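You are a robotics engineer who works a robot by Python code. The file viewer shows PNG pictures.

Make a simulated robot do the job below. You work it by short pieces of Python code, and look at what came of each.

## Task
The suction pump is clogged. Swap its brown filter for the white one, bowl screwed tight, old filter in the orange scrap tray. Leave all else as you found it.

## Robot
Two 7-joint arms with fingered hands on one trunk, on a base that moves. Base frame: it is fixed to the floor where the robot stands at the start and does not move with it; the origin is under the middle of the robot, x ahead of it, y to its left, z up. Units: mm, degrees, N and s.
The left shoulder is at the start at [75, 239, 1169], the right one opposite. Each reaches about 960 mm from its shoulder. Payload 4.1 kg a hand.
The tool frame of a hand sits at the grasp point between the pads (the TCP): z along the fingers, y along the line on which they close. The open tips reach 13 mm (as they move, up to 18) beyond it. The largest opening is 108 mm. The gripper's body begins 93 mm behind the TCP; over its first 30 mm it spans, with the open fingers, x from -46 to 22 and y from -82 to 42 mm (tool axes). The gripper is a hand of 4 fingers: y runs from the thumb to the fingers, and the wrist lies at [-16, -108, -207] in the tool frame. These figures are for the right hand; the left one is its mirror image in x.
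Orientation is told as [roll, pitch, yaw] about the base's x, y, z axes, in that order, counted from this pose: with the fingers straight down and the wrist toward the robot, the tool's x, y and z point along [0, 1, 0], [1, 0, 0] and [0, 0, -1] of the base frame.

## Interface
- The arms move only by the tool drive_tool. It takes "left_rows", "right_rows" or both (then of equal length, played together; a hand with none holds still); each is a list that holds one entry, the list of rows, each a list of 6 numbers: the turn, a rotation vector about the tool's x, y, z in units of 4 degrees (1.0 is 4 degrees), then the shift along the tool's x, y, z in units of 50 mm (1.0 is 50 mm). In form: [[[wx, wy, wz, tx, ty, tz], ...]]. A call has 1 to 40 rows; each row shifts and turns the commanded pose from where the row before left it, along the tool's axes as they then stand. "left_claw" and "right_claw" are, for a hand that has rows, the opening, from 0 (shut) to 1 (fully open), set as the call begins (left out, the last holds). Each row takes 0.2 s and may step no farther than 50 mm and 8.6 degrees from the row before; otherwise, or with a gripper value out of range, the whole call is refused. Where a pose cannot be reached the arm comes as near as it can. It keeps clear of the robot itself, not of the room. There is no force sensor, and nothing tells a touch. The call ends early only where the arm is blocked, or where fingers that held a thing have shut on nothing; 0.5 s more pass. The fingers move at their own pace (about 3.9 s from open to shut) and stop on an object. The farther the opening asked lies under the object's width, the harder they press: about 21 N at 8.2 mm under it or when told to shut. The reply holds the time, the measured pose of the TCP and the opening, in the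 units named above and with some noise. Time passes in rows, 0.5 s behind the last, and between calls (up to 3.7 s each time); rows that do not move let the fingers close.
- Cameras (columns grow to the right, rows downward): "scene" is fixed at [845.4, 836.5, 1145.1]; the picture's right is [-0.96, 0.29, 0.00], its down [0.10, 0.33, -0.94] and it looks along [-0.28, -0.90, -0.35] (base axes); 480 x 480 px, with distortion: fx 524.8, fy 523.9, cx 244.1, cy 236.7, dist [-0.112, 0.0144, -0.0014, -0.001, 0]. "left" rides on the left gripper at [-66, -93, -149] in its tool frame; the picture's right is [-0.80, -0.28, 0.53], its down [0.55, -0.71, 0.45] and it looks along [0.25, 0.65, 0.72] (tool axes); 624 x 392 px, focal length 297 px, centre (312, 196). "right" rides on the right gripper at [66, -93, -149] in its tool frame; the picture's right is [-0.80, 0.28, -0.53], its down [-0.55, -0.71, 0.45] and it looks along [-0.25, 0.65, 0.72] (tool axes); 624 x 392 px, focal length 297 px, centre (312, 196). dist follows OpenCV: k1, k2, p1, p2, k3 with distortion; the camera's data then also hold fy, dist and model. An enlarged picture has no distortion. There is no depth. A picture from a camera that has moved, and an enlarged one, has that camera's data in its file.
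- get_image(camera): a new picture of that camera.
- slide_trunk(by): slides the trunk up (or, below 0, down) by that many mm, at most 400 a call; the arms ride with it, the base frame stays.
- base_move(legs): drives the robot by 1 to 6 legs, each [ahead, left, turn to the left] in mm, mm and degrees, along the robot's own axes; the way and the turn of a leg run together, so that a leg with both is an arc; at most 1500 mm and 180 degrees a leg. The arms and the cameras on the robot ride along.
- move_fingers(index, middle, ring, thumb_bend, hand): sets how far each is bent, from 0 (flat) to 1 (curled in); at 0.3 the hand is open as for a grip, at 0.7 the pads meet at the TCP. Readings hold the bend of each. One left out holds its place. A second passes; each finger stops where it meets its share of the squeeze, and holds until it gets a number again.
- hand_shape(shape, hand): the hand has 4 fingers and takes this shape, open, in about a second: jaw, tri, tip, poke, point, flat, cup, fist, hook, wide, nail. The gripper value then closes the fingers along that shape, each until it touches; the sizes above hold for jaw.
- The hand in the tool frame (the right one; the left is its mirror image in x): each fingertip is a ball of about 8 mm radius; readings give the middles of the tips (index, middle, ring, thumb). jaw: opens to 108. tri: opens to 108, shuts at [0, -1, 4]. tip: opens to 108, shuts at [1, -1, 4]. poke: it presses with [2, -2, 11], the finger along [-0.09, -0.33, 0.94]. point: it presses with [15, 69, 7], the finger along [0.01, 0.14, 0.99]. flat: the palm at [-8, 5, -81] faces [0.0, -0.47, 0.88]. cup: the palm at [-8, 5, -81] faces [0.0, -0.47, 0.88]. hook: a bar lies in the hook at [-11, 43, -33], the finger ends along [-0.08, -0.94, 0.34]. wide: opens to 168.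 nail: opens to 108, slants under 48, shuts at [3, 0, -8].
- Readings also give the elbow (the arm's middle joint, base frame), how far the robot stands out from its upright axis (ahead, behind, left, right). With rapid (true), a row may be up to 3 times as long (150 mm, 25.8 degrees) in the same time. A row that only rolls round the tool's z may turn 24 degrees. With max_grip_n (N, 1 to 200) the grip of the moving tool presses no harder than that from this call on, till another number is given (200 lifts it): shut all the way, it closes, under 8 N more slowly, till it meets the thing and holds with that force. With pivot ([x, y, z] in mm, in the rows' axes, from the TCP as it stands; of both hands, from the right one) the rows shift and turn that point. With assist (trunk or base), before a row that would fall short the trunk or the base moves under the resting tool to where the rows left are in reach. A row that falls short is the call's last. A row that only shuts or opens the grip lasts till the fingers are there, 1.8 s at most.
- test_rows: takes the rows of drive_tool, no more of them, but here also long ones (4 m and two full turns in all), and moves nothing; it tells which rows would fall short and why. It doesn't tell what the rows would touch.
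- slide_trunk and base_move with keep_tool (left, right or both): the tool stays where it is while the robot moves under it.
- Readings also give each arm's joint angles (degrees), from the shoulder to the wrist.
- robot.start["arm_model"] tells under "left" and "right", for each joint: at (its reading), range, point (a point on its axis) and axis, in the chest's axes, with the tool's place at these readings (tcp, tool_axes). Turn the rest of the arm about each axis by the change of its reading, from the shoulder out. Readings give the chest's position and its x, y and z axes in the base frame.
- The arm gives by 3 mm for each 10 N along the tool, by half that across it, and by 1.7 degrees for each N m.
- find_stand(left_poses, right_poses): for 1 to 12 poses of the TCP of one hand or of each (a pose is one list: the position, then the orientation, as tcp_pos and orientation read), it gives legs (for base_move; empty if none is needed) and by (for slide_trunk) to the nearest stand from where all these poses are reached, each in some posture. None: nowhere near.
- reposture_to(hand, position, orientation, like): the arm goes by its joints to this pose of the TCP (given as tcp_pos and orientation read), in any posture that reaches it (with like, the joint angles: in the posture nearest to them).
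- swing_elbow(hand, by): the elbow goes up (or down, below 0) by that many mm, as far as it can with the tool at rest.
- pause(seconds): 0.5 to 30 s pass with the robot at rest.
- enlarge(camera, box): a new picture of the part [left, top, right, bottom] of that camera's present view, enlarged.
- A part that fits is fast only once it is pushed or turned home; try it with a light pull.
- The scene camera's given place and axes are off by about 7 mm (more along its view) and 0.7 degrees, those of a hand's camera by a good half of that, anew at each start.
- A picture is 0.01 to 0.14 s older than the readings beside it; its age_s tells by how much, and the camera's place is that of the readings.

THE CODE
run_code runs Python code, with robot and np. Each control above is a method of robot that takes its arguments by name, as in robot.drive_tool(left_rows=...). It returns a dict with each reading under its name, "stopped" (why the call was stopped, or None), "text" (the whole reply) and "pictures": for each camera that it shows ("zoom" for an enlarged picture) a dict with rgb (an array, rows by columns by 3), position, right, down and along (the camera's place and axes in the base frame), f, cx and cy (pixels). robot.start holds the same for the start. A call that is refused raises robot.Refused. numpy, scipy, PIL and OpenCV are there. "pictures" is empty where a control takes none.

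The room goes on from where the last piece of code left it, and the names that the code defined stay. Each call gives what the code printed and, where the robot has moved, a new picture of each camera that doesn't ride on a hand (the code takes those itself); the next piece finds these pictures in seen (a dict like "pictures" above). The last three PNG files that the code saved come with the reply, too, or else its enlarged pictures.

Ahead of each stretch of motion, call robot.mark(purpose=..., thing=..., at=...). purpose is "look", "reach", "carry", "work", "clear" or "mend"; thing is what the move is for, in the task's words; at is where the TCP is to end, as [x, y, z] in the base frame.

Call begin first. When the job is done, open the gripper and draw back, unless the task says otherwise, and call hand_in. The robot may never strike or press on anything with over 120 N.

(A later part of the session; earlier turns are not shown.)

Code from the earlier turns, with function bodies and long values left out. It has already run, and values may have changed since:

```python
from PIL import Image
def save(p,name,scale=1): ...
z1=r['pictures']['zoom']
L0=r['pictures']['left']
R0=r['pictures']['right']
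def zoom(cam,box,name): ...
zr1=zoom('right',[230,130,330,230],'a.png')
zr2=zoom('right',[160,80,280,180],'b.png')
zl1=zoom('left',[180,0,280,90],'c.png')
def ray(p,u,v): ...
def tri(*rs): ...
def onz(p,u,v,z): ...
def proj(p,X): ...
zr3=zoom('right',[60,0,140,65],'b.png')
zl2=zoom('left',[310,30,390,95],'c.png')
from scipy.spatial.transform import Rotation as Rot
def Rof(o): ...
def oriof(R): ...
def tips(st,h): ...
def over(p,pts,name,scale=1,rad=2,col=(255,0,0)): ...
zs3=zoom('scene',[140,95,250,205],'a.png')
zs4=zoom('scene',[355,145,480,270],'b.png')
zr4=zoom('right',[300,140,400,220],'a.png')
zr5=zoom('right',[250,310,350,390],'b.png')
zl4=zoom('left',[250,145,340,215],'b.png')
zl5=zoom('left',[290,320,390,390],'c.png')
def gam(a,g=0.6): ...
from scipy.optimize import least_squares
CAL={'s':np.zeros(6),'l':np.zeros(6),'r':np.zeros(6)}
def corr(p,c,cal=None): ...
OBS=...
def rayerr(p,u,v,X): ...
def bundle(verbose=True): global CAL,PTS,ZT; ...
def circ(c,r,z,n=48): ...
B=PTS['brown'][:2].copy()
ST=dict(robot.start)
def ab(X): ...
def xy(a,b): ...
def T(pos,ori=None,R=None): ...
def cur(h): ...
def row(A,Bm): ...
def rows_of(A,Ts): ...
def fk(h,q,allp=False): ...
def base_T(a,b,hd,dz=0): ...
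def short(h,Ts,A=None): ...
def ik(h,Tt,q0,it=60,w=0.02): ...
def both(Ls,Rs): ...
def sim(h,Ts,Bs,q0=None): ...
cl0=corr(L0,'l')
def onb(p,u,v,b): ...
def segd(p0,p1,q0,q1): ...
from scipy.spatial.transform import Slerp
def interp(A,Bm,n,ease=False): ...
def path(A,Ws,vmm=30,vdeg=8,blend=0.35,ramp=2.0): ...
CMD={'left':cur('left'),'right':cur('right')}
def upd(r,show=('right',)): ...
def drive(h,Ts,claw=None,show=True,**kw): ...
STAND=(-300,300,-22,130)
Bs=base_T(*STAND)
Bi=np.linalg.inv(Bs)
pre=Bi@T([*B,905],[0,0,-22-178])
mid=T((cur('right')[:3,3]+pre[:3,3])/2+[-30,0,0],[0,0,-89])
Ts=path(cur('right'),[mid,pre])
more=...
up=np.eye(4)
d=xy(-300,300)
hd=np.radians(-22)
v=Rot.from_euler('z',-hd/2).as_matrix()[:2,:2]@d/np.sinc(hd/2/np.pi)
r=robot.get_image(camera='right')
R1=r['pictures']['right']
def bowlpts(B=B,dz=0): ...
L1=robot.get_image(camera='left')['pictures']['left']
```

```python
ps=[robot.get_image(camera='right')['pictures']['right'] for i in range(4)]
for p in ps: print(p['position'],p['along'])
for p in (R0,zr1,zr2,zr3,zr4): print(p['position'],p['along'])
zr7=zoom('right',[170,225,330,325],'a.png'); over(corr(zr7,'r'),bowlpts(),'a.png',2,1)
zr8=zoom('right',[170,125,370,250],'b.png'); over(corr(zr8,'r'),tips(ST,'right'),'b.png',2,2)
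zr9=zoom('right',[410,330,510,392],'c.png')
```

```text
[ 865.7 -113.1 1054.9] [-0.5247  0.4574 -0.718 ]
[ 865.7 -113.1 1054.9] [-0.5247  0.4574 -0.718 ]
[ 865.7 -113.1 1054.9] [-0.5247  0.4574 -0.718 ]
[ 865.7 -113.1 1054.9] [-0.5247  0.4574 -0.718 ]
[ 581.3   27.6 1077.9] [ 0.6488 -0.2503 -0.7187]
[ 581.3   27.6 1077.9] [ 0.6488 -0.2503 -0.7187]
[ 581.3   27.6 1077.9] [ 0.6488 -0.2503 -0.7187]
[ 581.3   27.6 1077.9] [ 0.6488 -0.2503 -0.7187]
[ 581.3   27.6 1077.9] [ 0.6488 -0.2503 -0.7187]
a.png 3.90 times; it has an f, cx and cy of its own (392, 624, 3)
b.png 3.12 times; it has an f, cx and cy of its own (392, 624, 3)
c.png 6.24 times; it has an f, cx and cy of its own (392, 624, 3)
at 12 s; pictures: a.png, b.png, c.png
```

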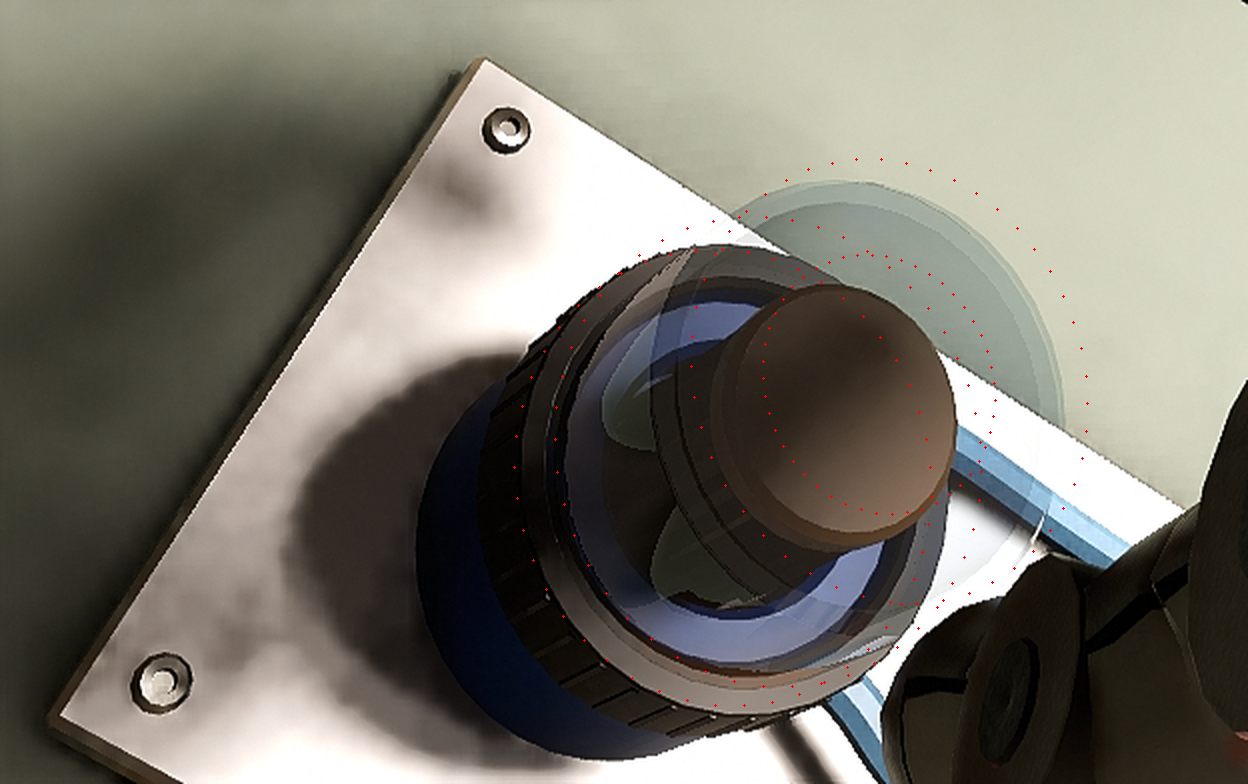

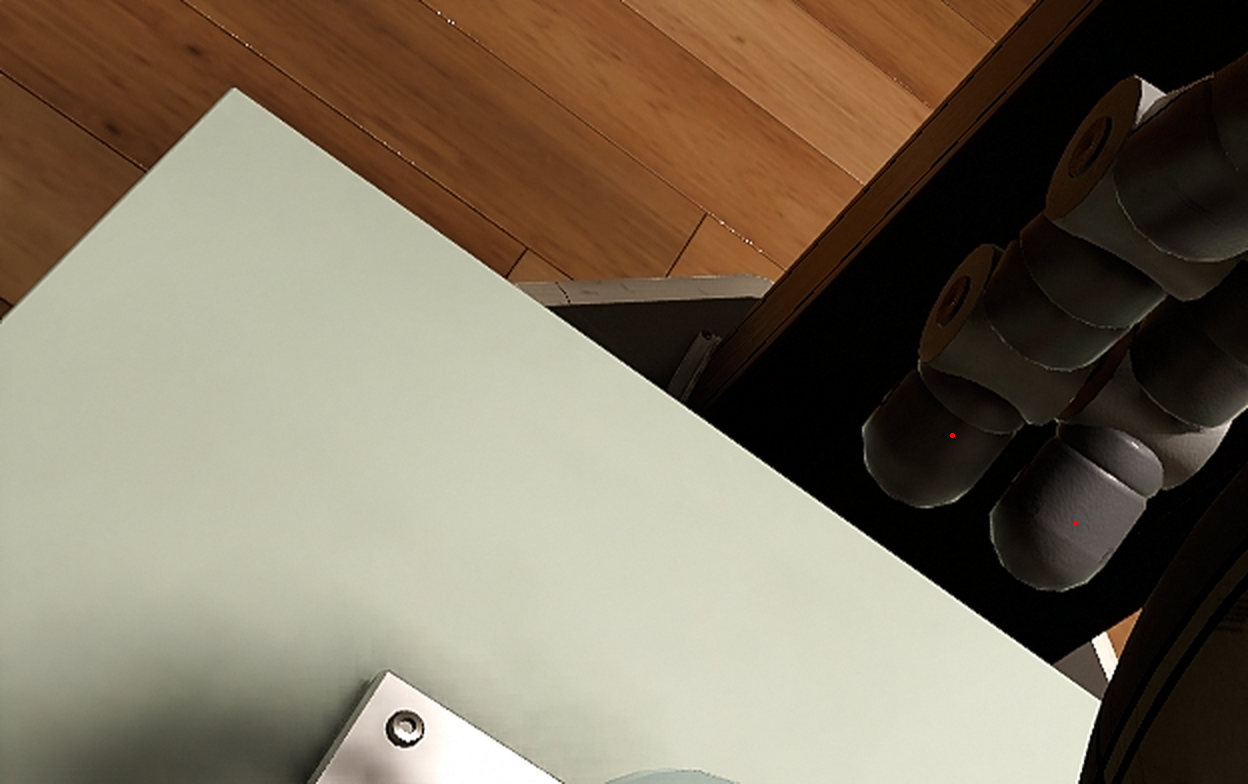

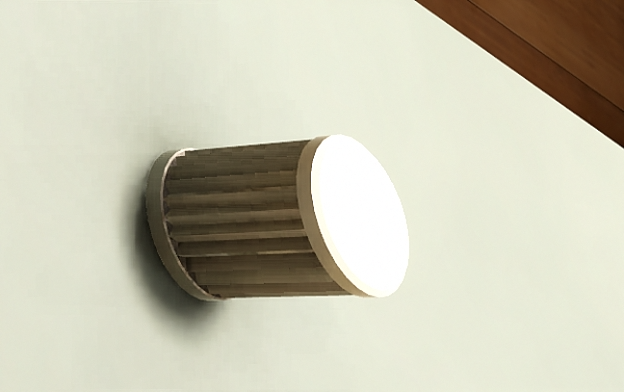

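```python
def orth(M): u,_,v=np.linalg.svd(M); return u@v
def camM(p): return orth(np.array([p['right'],p['down'],p['along']]).T)
NOM={'r':T([66,-93,-149],R=orth(Rof(robot.start['right_orientation']).T@camM(R0)+Rof(ST['right_orientation']).T@camM(R1))),
     'l':T([-66,-93,-149],R=orth(Rof(robot.start['left_orientation']).T@camM(L0)+Rof(ST['left_orientation']).T@camM(L1))),
     's':np.eye(4)}
def key(p): return tuple(np.round(p['position'],1))
POSE0={}
def reg(p,c,st=None):
    st=st or ST
    if c=='s': POSE0[key(p)]=T(p['position'],R=camM(p)); return
    h={'r':'right','l':'left'}[c]
    A=T(st[h+'_tcp_pos'],st[h+'_orientation']); Bm=T(p['position'],R=camM(p))@np.linalg.inv(NOM[c])
    POSE0[key(p)]=T((A[:3,3]+Bm[:3,3])/2,R=orth(A[:3,:3]+Bm[:3,:3]))
reg(z1,'s'); reg(R0,'r',robot.start); reg(L0,'l',robot.start); reg(R1,'r'); reg(L1,'l')
def dT(x): return T(x[:3],R=Rot.from_rotvec(np.radians(x[3:6])).as_matrix())
def setcam(p,M):
    q=dict(p); q['position']=M[:3,3]; q['right'],q['down'],q['along']=M[:3,:3].T; return q
POSE={}
def corr(p,c,cal=None,poses=None):
    k=key(p)
    if k not in POSE0: reg(p,c)
    P=(poses or POSE).get(k,POSE0[k])
    return setcam(p,P@NOM[c]@dT((cal or CAL)[c]))
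def intool(p,c): return setcam(p,NOM[c]@dT(CAL[c]))
sr=robot.start['right_fingertips']; sl_=robot.start['left_fingertips']; kR,kL=key(R0),key(L0)
KN=[(kR,sr[0],'r',zr4,293/1.5,285/1.5,.5),(kR,sr[1],'r',zr4,425/1.5,382/1.5,.5),(kR,sr[2],'r',zr4,575/1.5,448/1.5,1),(kR,sr[3],'r',zr5,415/1.5,320/1.5,1),
(kL,sl_[0],'l',zl4,381,196,.5),(kL,sl_[1],'l',zl4,274,272,.5),(kL,sl_[2],'l',zl4,157,322,1),(kL,sl_[3],'l',zl5,360,253,1),
(kR,sr[0],'s',zs3,105,373,1),(kR,sr[3],'s',zs3,388.5,339,1),(kL,sl_[3],'s',zs4,407.5,312.5,1),(kL,sl_[2],'s',zs4,110,367.5,1),
(key(R1),ST['right_fingertips'][0],'r',zr8,462,223.5,.5),(key(R1),ST['right_fingertips'][1],'r',zr8,526.5,264,.5)]
OBS['white'].append(('r',zr9,360,216)); OBS['brown'].append(('r',zr7,423,204.5)); OBS['screwF'].append(('r',zr7,254.5,64)); OBS['T_corner'].append(('r',zr8,117.5,44))
OBS['screwB']=[('r',zr7,82.5,340),('r',zr1,419.5,280.5)]
OBS['T_board']=[('l',zl1,434,214),('l',L1,382.5,225.5)]
OBS['T_green2']=[('l',zl2,34,144),('l',L1,529.5,244.5)]
OBS['T_blue']=[('l',zl1,399,305),('l',L1,393,267.5)]
def bundle(verbose=True):
    global CAL,PTS,ZT,POSE
    names=list(OBS); ks=sorted({key(p) for n in names for c,p,u,v in OBS[n] if c!='s'}|{k[0] for k in KN}); n0=19+6*len(ks)
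    x0=np.concatenate([CAL['s'],CAL['l'],CAL['r'],[780],np.zeros(6*len(ks))]+[tri(*[ray(p,u,v) for c,p,u,v in OBS[n]])[0] for n in names])
    def un(x): return {'s':x[:6],'l':x[6:12],'r':x[12:18]},{k:POSE0[k]@dT(x[19+6*i:25+6*i]) for i,k in enumerate(ks)}
    def f(x,rep=False):
        cal,poses=un(x)
        res=[x[:3]/np.array([5,5,8]),x[3:6]/0.5,x[6:9]/2.5,x[9:12]/0.3,x[12:15]/2.5,x[15:18]/0.3,x[19:n0]/np.tile([.8,.8,.8,.08,.08,.08],len(ks))]
        for i,n in enumerate(names):
            X=x[n0+3*i:n0+3+3*i]; e=[]
            for c,p,u,v in OBS[n]:
                s=0.2+np.linalg.norm(X-p['position'])/p['f']*1.0
                res.append(rayerr(corr(p,c,cal,poses),u,v,X)/s); e.append(round(float(np.linalg.norm(res[-1])*s),1))
            if n.startswith('T_'): res.append([(X[2]-x[18])/0.4])
            if rep: print(n,X.round(1),e)
        for k,t,c,p,u,v,s in KN:
            res.append(rayerr(corr(p,c,cal,poses),u,v,(poses[k]@np.r_[t,1])[:3])/s)
            if rep: print(c,np.round(np.linalg.norm(res[-1])*s,1),end=' ')
        return np.concatenate(res)
    s=least_squares(f,x0,max_nfev=12); x=s.x
    if verbose: f(x,True)
    CAL,POSE=un(x); ZT=x[18]; PTS={n:x[n0+3*i:n0+3+3*i] for i,n in enumerate(names)}
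    print('\n',{k:v.round(2) for k,v in CAL.items()},ZT); print(x[19:n0].reshape(-1,6).round(2))
bundle()
Pn=POSE[key(R1)]; print(Pn[:3,3],oriof(Pn[:3,:3]),'brown in tool',np.linalg.inv(Pn)@np.r_[PTS['brown'],1])
B=PTS['brown'][:2].copy(); W=PTS['white'][:2].copy()
over(corr(zr7,'r'),bowlpts(B),'a.png',2,1)
```

```text
white [856.7 239.2 817.1] [0.0, 0.0, 0.2, 0.1]
brown [802.5 -16.6 847.4] [0.5, 0.5, 0.2]
screwN [817.4 113.4 788.1] [0.2, 0.3, 0.2]
screwF [754.6 -36.8 788.3] [0.2, 0.2, 0.1]
T_plate [813.6 122.9 780.2] [0.2, 0.4, 0.4]
T_corner [636.  -81.7 780.2] [0.3, 0.2, 0.3]
T_green [952.5 144.1 780.1] [0.3, 0.3, 0.7]
stud [962.3 149.4 790.8] [0.1, 0.1]
T_red1 [959.4  59.8 780.2] [0.3, 0.4]
T_red2 [907.8 -28.5 780.4] [0.2, 0.2]
screwB [822.3 -65.1 788.6] [0.0, 0.0]
T_board [1193.7  377.6  780.3] [0.4, 1.2]
T_green2 [1015.5  289.6  780.2] [0.0, 0.1]
T_blue [1133.5  418.9  780.2] [0.4, 1.1]
r 0.9 r 0.9 r 0.6 r 1.0 l 0.2 l 0.3 l 1.3 l 1.0 s 1.0 s 1.3 s 0.4 s 0.4 r 0.5 r 0.5 
 {'s': array([-4.38,  0.65, -9.  , -0.4 , -0.32, -0.22]), 'l': array([-4.03,  2.29,  0.99, -0.13, -0.07,  0.2 ]), 'r': array([-1.24,  5.03, -4.32,  0.26, -0.43,  0.68])} 780.2349353320319
[[-0.18 -0.13 -0.05  0.    0.    0.02]
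 [ 0.37  0.42  0.16 -0.02  0.03  0.  ]
 [ 0.36  0.3  -0.1  -0.01  0.03 -0.02]
 [-0.01 -0.01  0.01  0.   -0.   -0.  ]]
[799.69806138 -19.19933055 905.61347058] [ -0.0330272    0.07280419 159.95483548] brown in tool [-3.35416225 -1.63883181 58.25693993  1.        ]
at 12 s; pictures: a.png
```

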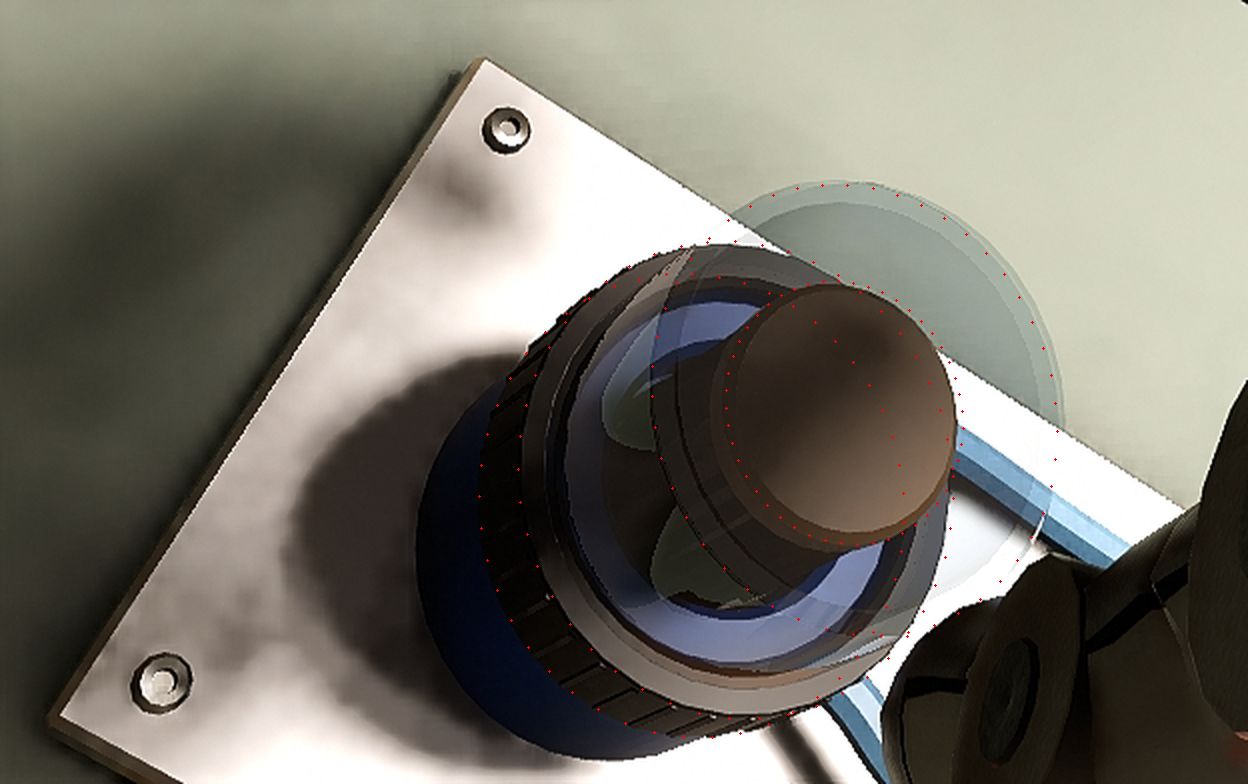

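```python
CMD['right']=Pn.copy()
Y0=160.0; ZG=837.0
robot.mark(purpose='reach',thing='filter bowl',at=[float(B[0]),float(B[1]),ZG])
drive('right',path(CMD['right'],[T([*B,875],[0,0,Y0]),T([*B,ZG],[0,0,Y0])],vmm=15),claw=0.55)
r=drive('right',[CMD['right']],claw=0.0)
def rz(name,box=[215,185,375,310]):
    z=robot.enlarge(camera='right',box=box)['pictures']['zoom']; reg(z,'r'); z2=dict(z); z2['rgb']=gam(z['rgb'],0.65); save(z2,name,2); return z
g0=rz('a.png')
```

```text
right [804.4, -15.4, 837.8] [0.0, 0.0, 159.9] open 59.7 q [64.8, 43.3, -95.6, 85.6, -72.2, 80.2, 46.4] tips [[9.7, 37.4, 3.8], [-9.6, 38.0, 4.5], [-27.0, -7.8, -59.8], [-3.1, -37.6, 3.1]]
t 14.0 stopped None chest [473.3, 302.4, 1296.3]
right [804.5, -15.2, 837.8] [0.0, 0.0, 159.9] open 36.3 q [64.8, 43.3, -95.6, 85.6, -72.2, 80.2, 46.4] tips [[9.1, 25.9, 4.3], [-9.8, 25.4, 4.1], [-27.4, -6.4, -64.5], [-1.4, -27.2, 2.5]]
t 15.7 stopped None chest [473.4, 302.6, 1296.3]
at 16 s; pictures: scene, a.png
```

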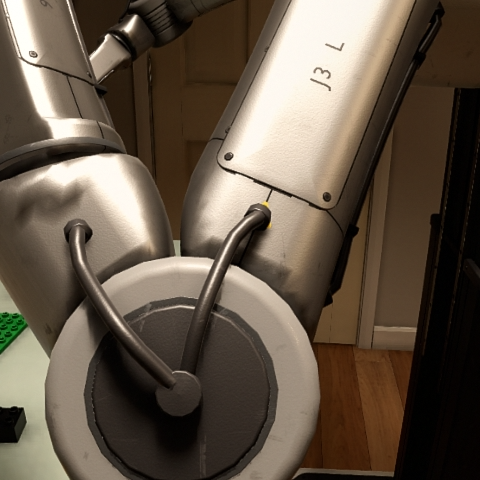

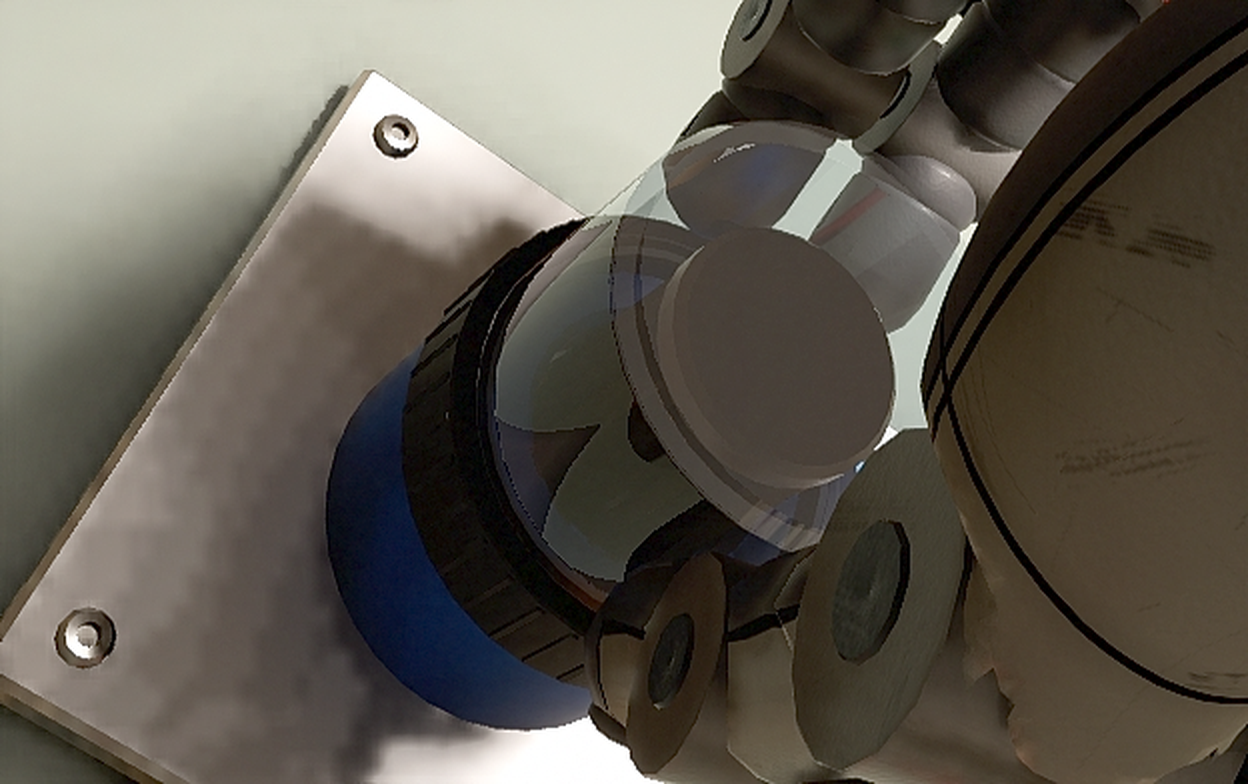

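```python
def locate(p,c,obs,h=None):
    if key(p) not in POSE0: reg(p,c)
    P0=POSE0[key(p)]
    def f(x):
        P=P0.copy(); P[:3,3]+=x; q=setcam(p,P@NOM[c]@dT(CAL[c]))
        return np.concatenate([rayerr(q,u,v,np.array(X))/0.2 for X,u,v in obs]+[x/np.array([1.5,1.5,1.0])])
    s=least_squares(f,np.zeros(3)); P=P0.copy(); P[:3,3]+=s.x; POSE[key(p)]=P
    print('tool at',P[:3,3].round(1),'reading',P0[:3,3].round(1),'res',(np.abs(s.fun[:-3]).max()*0.2).round(2)); return P
P=locate(g0,'r',[(PTS['screwF'],199,66),(PTS['screwB'],44,317.5),(PTS['brown'],391,175)])
print(B)
```

```text
tool at [804.2 -14.9 838.8] reading [804.7 -15.  837.4] res 0.38
[802.46834026 -16.60390684]
at 16 s; pictures: none, as the robot has not moved
```

```python
CMD['right']=T([B[0]+1.4,B[1]+1.4,838.0],[0,0,Y0]); ZG=838.0
def twist(y0,y1,z0,z1,step=8.0,ramp=2.0,c=None):
    c=B if c is None else c
    S=abs(y1-y0)/step; n=1
    while True:
        w=np.minimum(1,np.minimum(np.arange(1,n+1),np.arange(n,0,-1))/(ramp+0.5))
        if w.sum()>=S: break
        n+=1
    return [T([*c,z0+(z1-z0)*s],[0,0,y0+(y1-y0)*s]) for s in np.cumsum(w)/w.sum()]
robot.mark(purpose='work',thing='filter bowl (unscrew)',at=[float(B[0]),float(B[1]),ZG+1.5])
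r=drive('right',twist(Y0,Y0+45,ZG,ZG+0.4))
g1=rz('b.png')
```

```text
right [801.2, -15.4, 836.1] [-0.2, 0.2, -155.1] open 32.7 q [71.9, 35.8, -102.5, 90.4, -87.4, 89.4, 22.3] tips [[8.4, 25.2, 4.0], [-10.0, 22.8, 4.3], [-26.9, -3.7, -72.0], [-1.4, -27.2, 2.5]]
t 17.8 stopped None chest [473.0, 303.3, 1297.4]
at 18 s; pictures: scene, b.png
```

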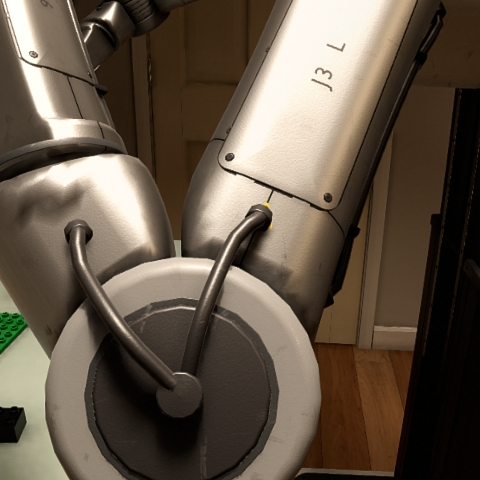

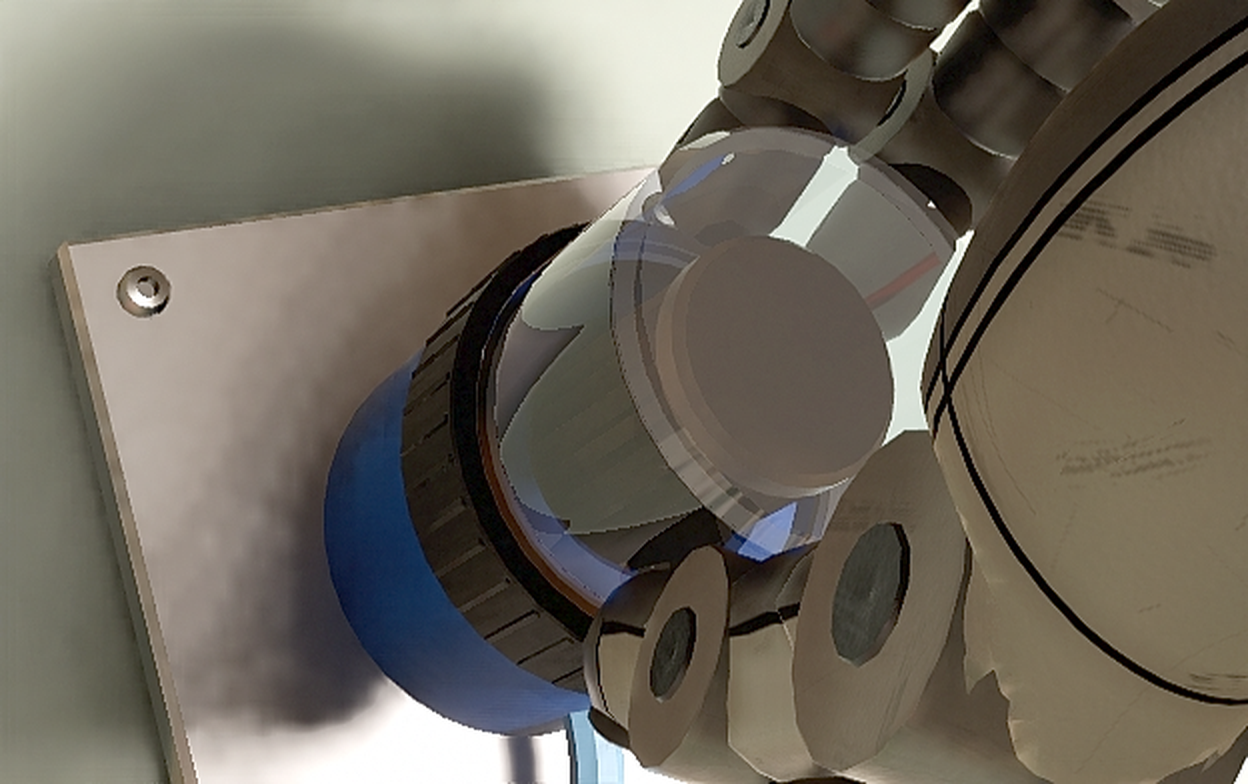

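```python
import cv2
P1=locate(g1,'r',[(PTS['screwF'],73.5,144),(PTS['brown'],391,179.5)])
def projv(p,X):
    d=X-p['position']; z=d@p['along']; return p['cx']+p['f']*(d@p['right'])/z,p['cy']+p['f']*(d@p['down'])/z
def unwrap(g,c,a0,a1,r=25,z0=802,z1=832,k=10):
    A,Z=np.meshgrid(np.radians(np.arange(a0,a1,1/k)),np.arange(z1,z0,-1/8))
    X=np.stack([B[0]+r*np.cos(A),B[1]+r*np.sin(A),Z],-1); u,v=projv(corr(g,c),X)
    return cv2.remap(gam(g['rgb'],0.5),(u-0.5).astype(np.float32),(v-0.5).astype(np.float32),cv2.INTER_CUBIC)
Image.fromarray(np.vstack([unwrap(g0,'r',Y0+70,Y0+190),unwrap(g1,'r',Y0+45+70,Y0+45+190)])).save('a.png')
```

```text
tool at [706.3  -2.  747.8] reading [801.6 -15.9 836.6] res 15.18
at 18 s; pictures: a.png
```

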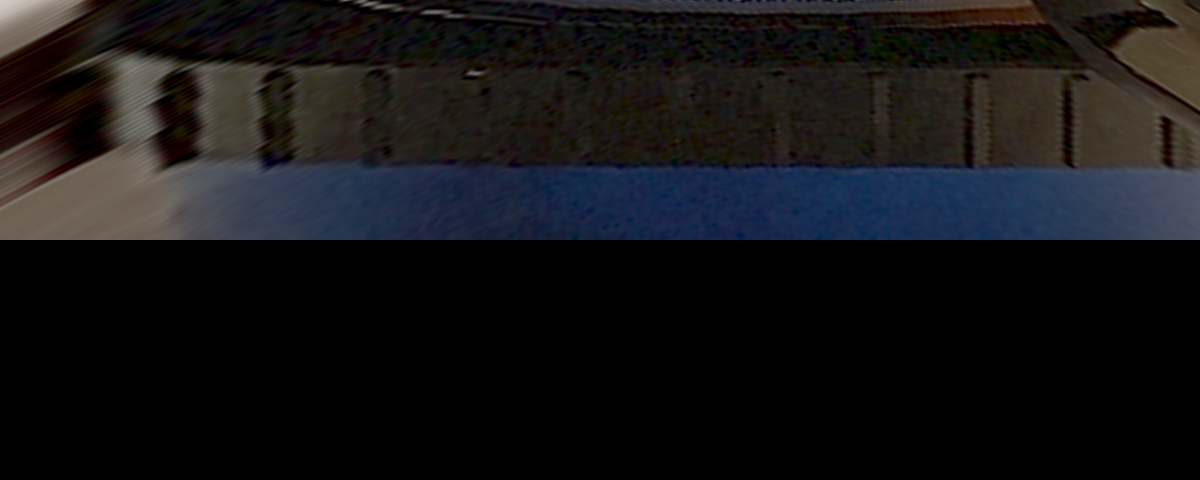

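```python
P1=locate(g1,'r',[(PTS['screwB'],73.5,144),(PTS['brown'],391,179.5)])
Image.fromarray(np.vstack([unwrap(g0,'r',Y0+70,Y0+190),unwrap(g1,'r',Y0+45+70,Y0+45+190)])).save('a.png')
```

```text
tool at [801.7 -14.8 839. ] reading [801.6 -15.9 836.6] res 0.2
at 18 s; pictures: a.png
```

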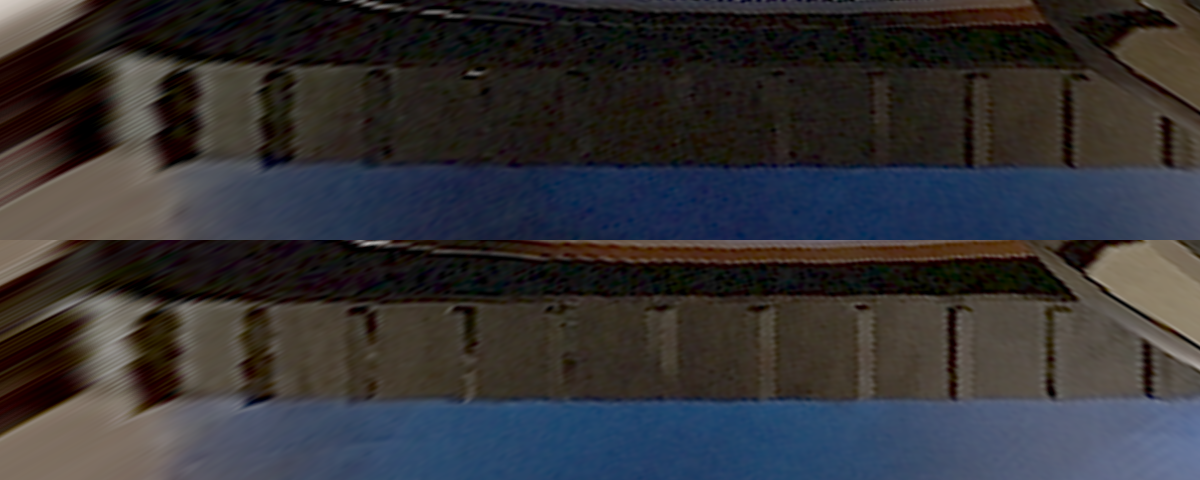

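```python
Ts=twist(Y0+45,Y0+200,ZG+0.4,ZG+2.2); print(short('right',Ts,CMD['right']))
r=drive('right',Ts)
g2=rz('b.png'); print(ST.get("right joints allow a turn about the tool's z of"))
```

```text
every row is in reach
right [802.3, -20.3, 838.8] [-0.2, 0.0, -0.2] open 32.8 q [60.2, 60.2, -95.8, 128.7, -164.1, 58.0, -93.8] tips [[9.9, 26.1, 4.8], [-9.8, 23.5, 4.3], [-26.9, -3.7, -72.0], [-1.4, -27.2, 2.5]]
t 22.7 stopped None chest [472.4, 301.0, 1297.6]
[360.0, -110.0]
at 23 s; pictures: scene, b.png
```

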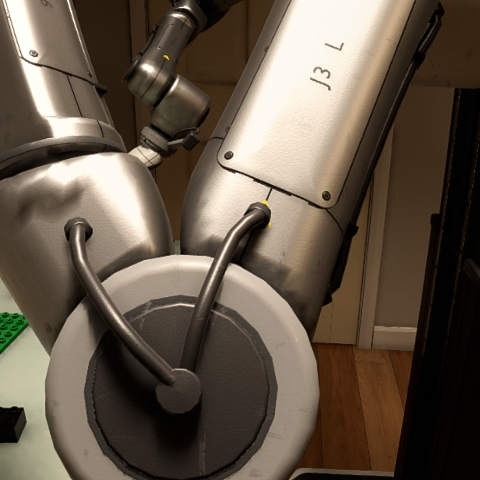

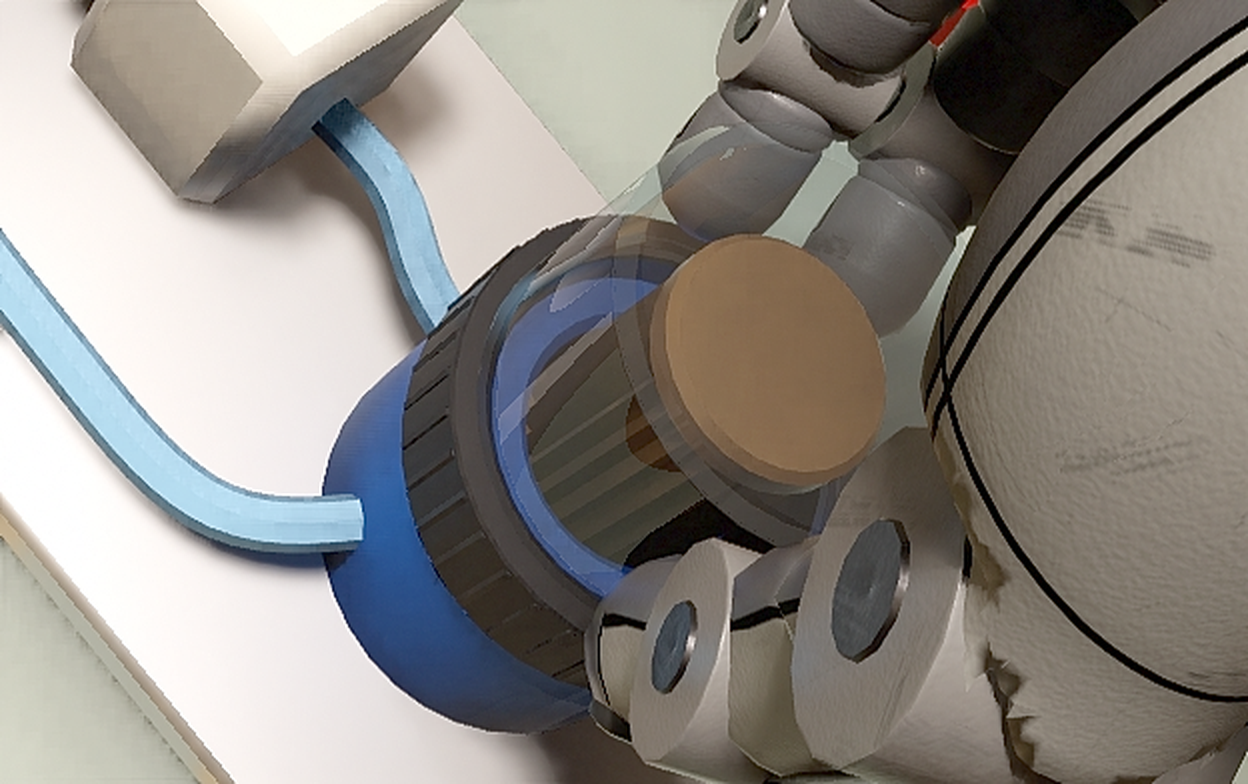

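```python
def unwrapT(g,cx=2.0,cy=0.0,r=25,z0=8,z1=60,a0=-115,a1=5,k=10):
    A,Z=np.meshgrid(np.radians(np.arange(a1,a0,-1/k)),np.arange(z0,z1,1/8))
    X=np.stack([cx+r*np.cos(A),cy+r*np.sin(A),Z],-1); u,v=projv(intool(g,'r'),X)
    return cv2.remap(gam(g['rgb'],0.5),(u-0.5).astype(np.float32),(v-0.5).astype(np.float32),cv2.INTER_CUBIC)
def gap(g):
    U=unwrapT(g).astype(float); bl=(U[...,2]-U[...,0])/(U.sum(-1)+30); out=[]
    for c0 in (300,400,500,600,700,780):
        pr=cv2.GaussianBlur(bl[:,c0:c0+40].mean(1)[:,None],(1,9),2).ravel(); d=np.gradient(pr)
        def pk(d,a,b):
            i=a+np.argmax(d[a:b]); return i+0.5*(d[i-1]-d[i+1])/(d[i-1]-2*d[i]+d[i+1])
        i0=pk(d,90,230); i1=pk(-d,290,410); out.append((round(8+i0/8,1),round((i1-i0)/8,2)))
    return [(float(a),float(b)) for a,b in out]
for g in (g0,g1,g2): print(gap(g))
Image.fromarray(np.vstack([unwrapT(g) for g in (g0,g1,g2)])).save('a.png')
```

```text
[(26.2, 21.78), (25.9, 22.25), (25.7, 22.59), (25.6, 22.55), (25.4, 22.47), (25.3, 22.29)]
[(26.5, 22.27), (26.4, 22.61), (26.4, 22.76), (26.4, 22.79), (26.5, 22.49), (26.4, 22.2)]
[(25.9, 19.84), (25.9, 24.33), (26.0, 23.87), (25.8, 23.76), (25.5, 23.67), (25.4, 23.45)]
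at 23 s; pictures: a.png
```

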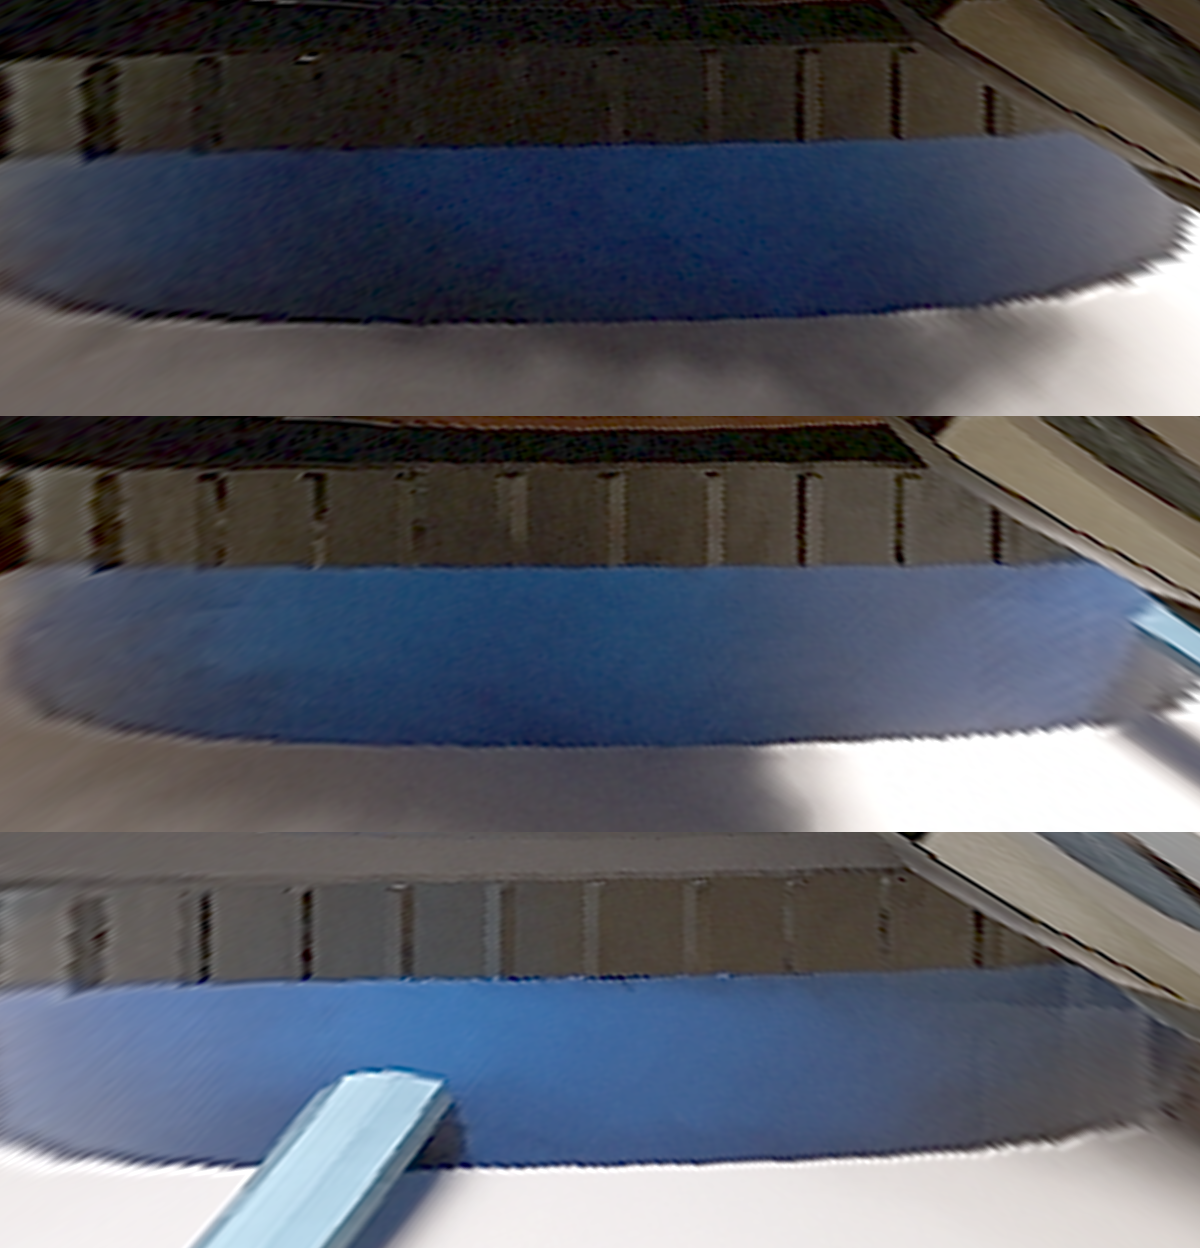

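```python
def rows_of(A,Ts):
    out=[]
    for t in Ts: out.append([float(round(v,6))+0.0 for v in row(A,t)]); A=t
    return out
z=ZG+2.2
robot.mark(purpose='work',thing='filter bowl (unscrew)',at=[float(B[0]),float(B[1]),z+3])
Ts=[CMD['right']]+twist(Y0+200,Y0,z,z,step=16); print(short('right',Ts,CMD['right']))
drive('right',Ts,claw=0.55)
drive('right',[CMD['right']]+twist(Y0,Y0+200,z,z+3.2,step=8.4),claw=0.0)
g3=rz('b.png'); print(gap(g3))
```

```text
every row is in reach
right [802.3, -18.2, 838.6] [0.3, -0.5, 159.6] open 58.9 q [56.9, 43.2, -82.9, 85.3, -80.0, 89.0, 48.6] tips [[9.9, 36.9, 5.4], [-10.2, 36.6, 4.4], [-27.5, -8.5, -60.1], [-4.1, -37.5, 2.5]]
t 27.4 stopped None chest [472.7, 301.5, 1297.8]
right [801.0, -14.3, 840.4] [0.1, -0.3, 0.2] open 33.1 q [60.3, 60.1, -96.1, 129.2, -164.7, 57.7, -93.3] tips [[11.2, 23.6, 4.3], [-10.1, 25.3, 4.8], [-27.2, -5.4, -70.8], [-1.9, -26.9, 2.6]]
t 34.7 stopped None chest [473.3, 303.1, 1296.6]
[(35.7, 17.94), (19.4, 39.08), (19.5, 28.35), (19.8, 24.14), (21.7, 23.59), (22.4, 23.84)]
at 35 s; pictures: scene, b.png
```

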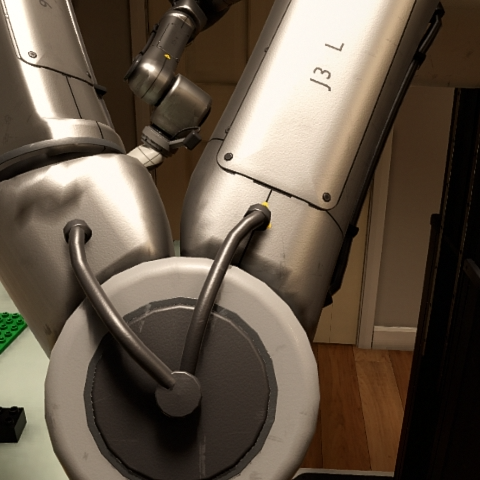

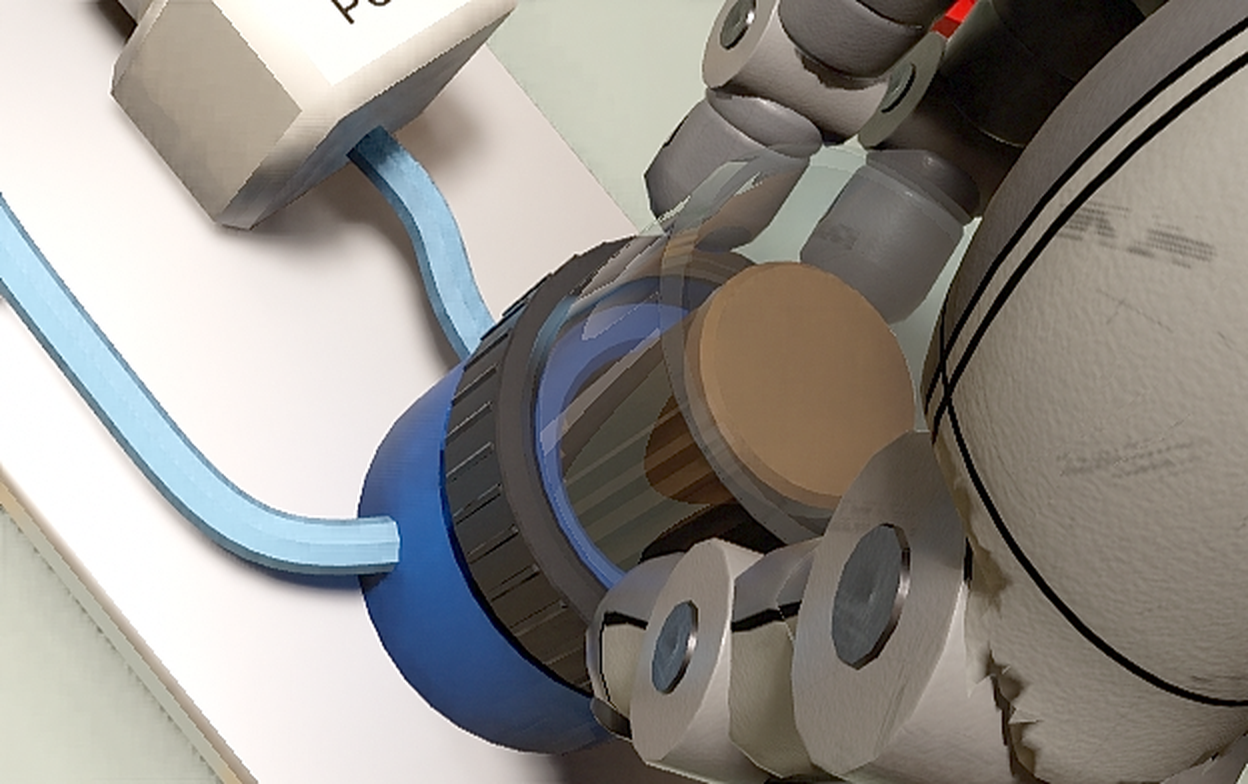

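```python
def gap(g,cx=2.0,cy=0.0):
    U=unwrapT(g,cx,cy).astype(float); bl=(U[...,2]-U[...,0])/(U.sum(-1)+30); out=[]
    for c0 in (200,500,600,700,780):
        pr=cv2.GaussianBlur(bl[:,c0:c0+40].mean(1)[:,None],(1,9),2).ravel(); d=np.gradient(pr)
        def pk(d,a,b):
            i=a+np.argmax(d[a:b]); return i+0.5*(d[i-1]-d[i+1])/(d[i-1]-2*d[i]+d[i+1])
        i0=pk(d,70,230); i1=pk(-d,290,410); out.append((round(8+i0/8,1),round((i1-i0)/8,2)))
    return [(float(a),float(b)) for a,b in out]
def axis_in_tool(g,u,v,zt):
    return onz(intool(g,'r'),u,v,zt)
for g,u,v,zt in [(g0,391,175,-9),(g2,388,177,-7.6),(g3,403.5,189.5,-6.5),(g3,403.5,189.5,-4.5)]: print(axis_in_tool(g,u,v,zt))
print(gap(g3,-2.3,-0.5))
Image.fromarray(np.vstack([unwrapT(g2,2.6,0.5),unwrapT(g3,-2.3,-0.5)])).save('a.png')
```

```text
[ 2.8  0.4 -9. ]
[ 2.6  0.6 -7.6]
[-1.9  0.9 -6.5]
[-2.8  2.3 -4.5]
[(23.7, 24.06), (23.8, 24.85), (24.6, 24.0), (24.2, 24.08), (24.1, 23.88)]
at 35 s; pictures: a.png
```

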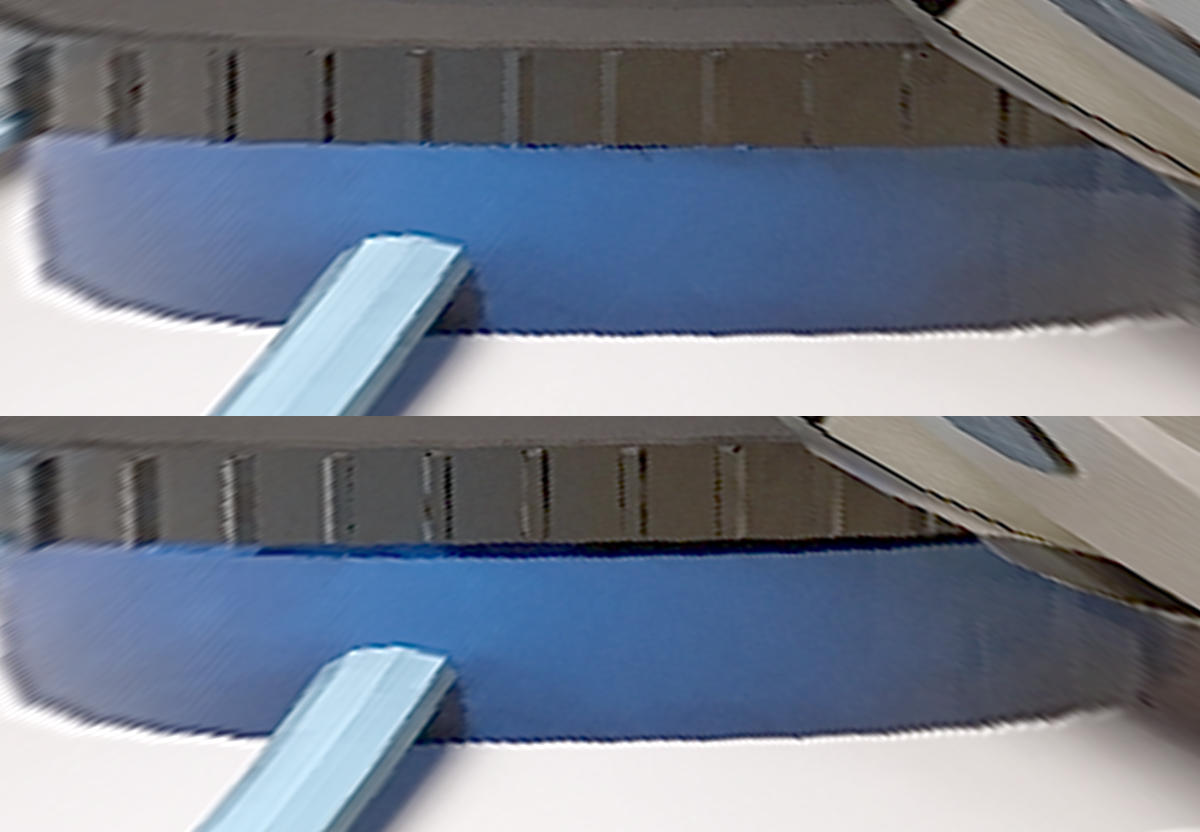

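```python
z=CMD['right'][2,3]-1.8
robot.mark(purpose='work',thing='filter bowl (unscrew)',at=[float(B[0]),float(B[1]),z+3.5])
drive('right',[CMD['right']]+twist(Y0+200,Y0,z,z,step=16),claw=0.55)
g4a=rz('a.png')
drive('right',[CMD['right']]+twist(Y0,Y0+200,z,z+3.8,step=8.4),claw=0.0)
g4=rz('b.png')
```

```text
right [800.8, -17.6, 841.5] [0.3, -0.1, 159.9] open 59.7 q [57.3, 43.4, -83.3, 85.7, -79.9, 88.6, 48.6] tips [[10.3, 37.1, 4.4], [-8.8, 38.0, 3.5], [-26.8, -7.6, -60.0], [-4.4, -38.7, 2.6]]
t 39.4 stopped None chest [472.9, 302.6, 1296.7]
right [801.3, -16.9, 842.6] [0.0, 0.1, 0.1] open 33.9 q [62.7, 59.8, -98.4, 129.4, -164.4, 57.8, -91.5] tips [[9.8, 26.2, 4.2], [-10.1, 27.2, 5.3], [-26.8, -4.7, -70.6], [-2.5, -25.9, 2.7]]
t 46.9 stopped None chest [473.1, 302.2, 1297.1]
at 47 s; pictures: scene, a.png, b.png
```

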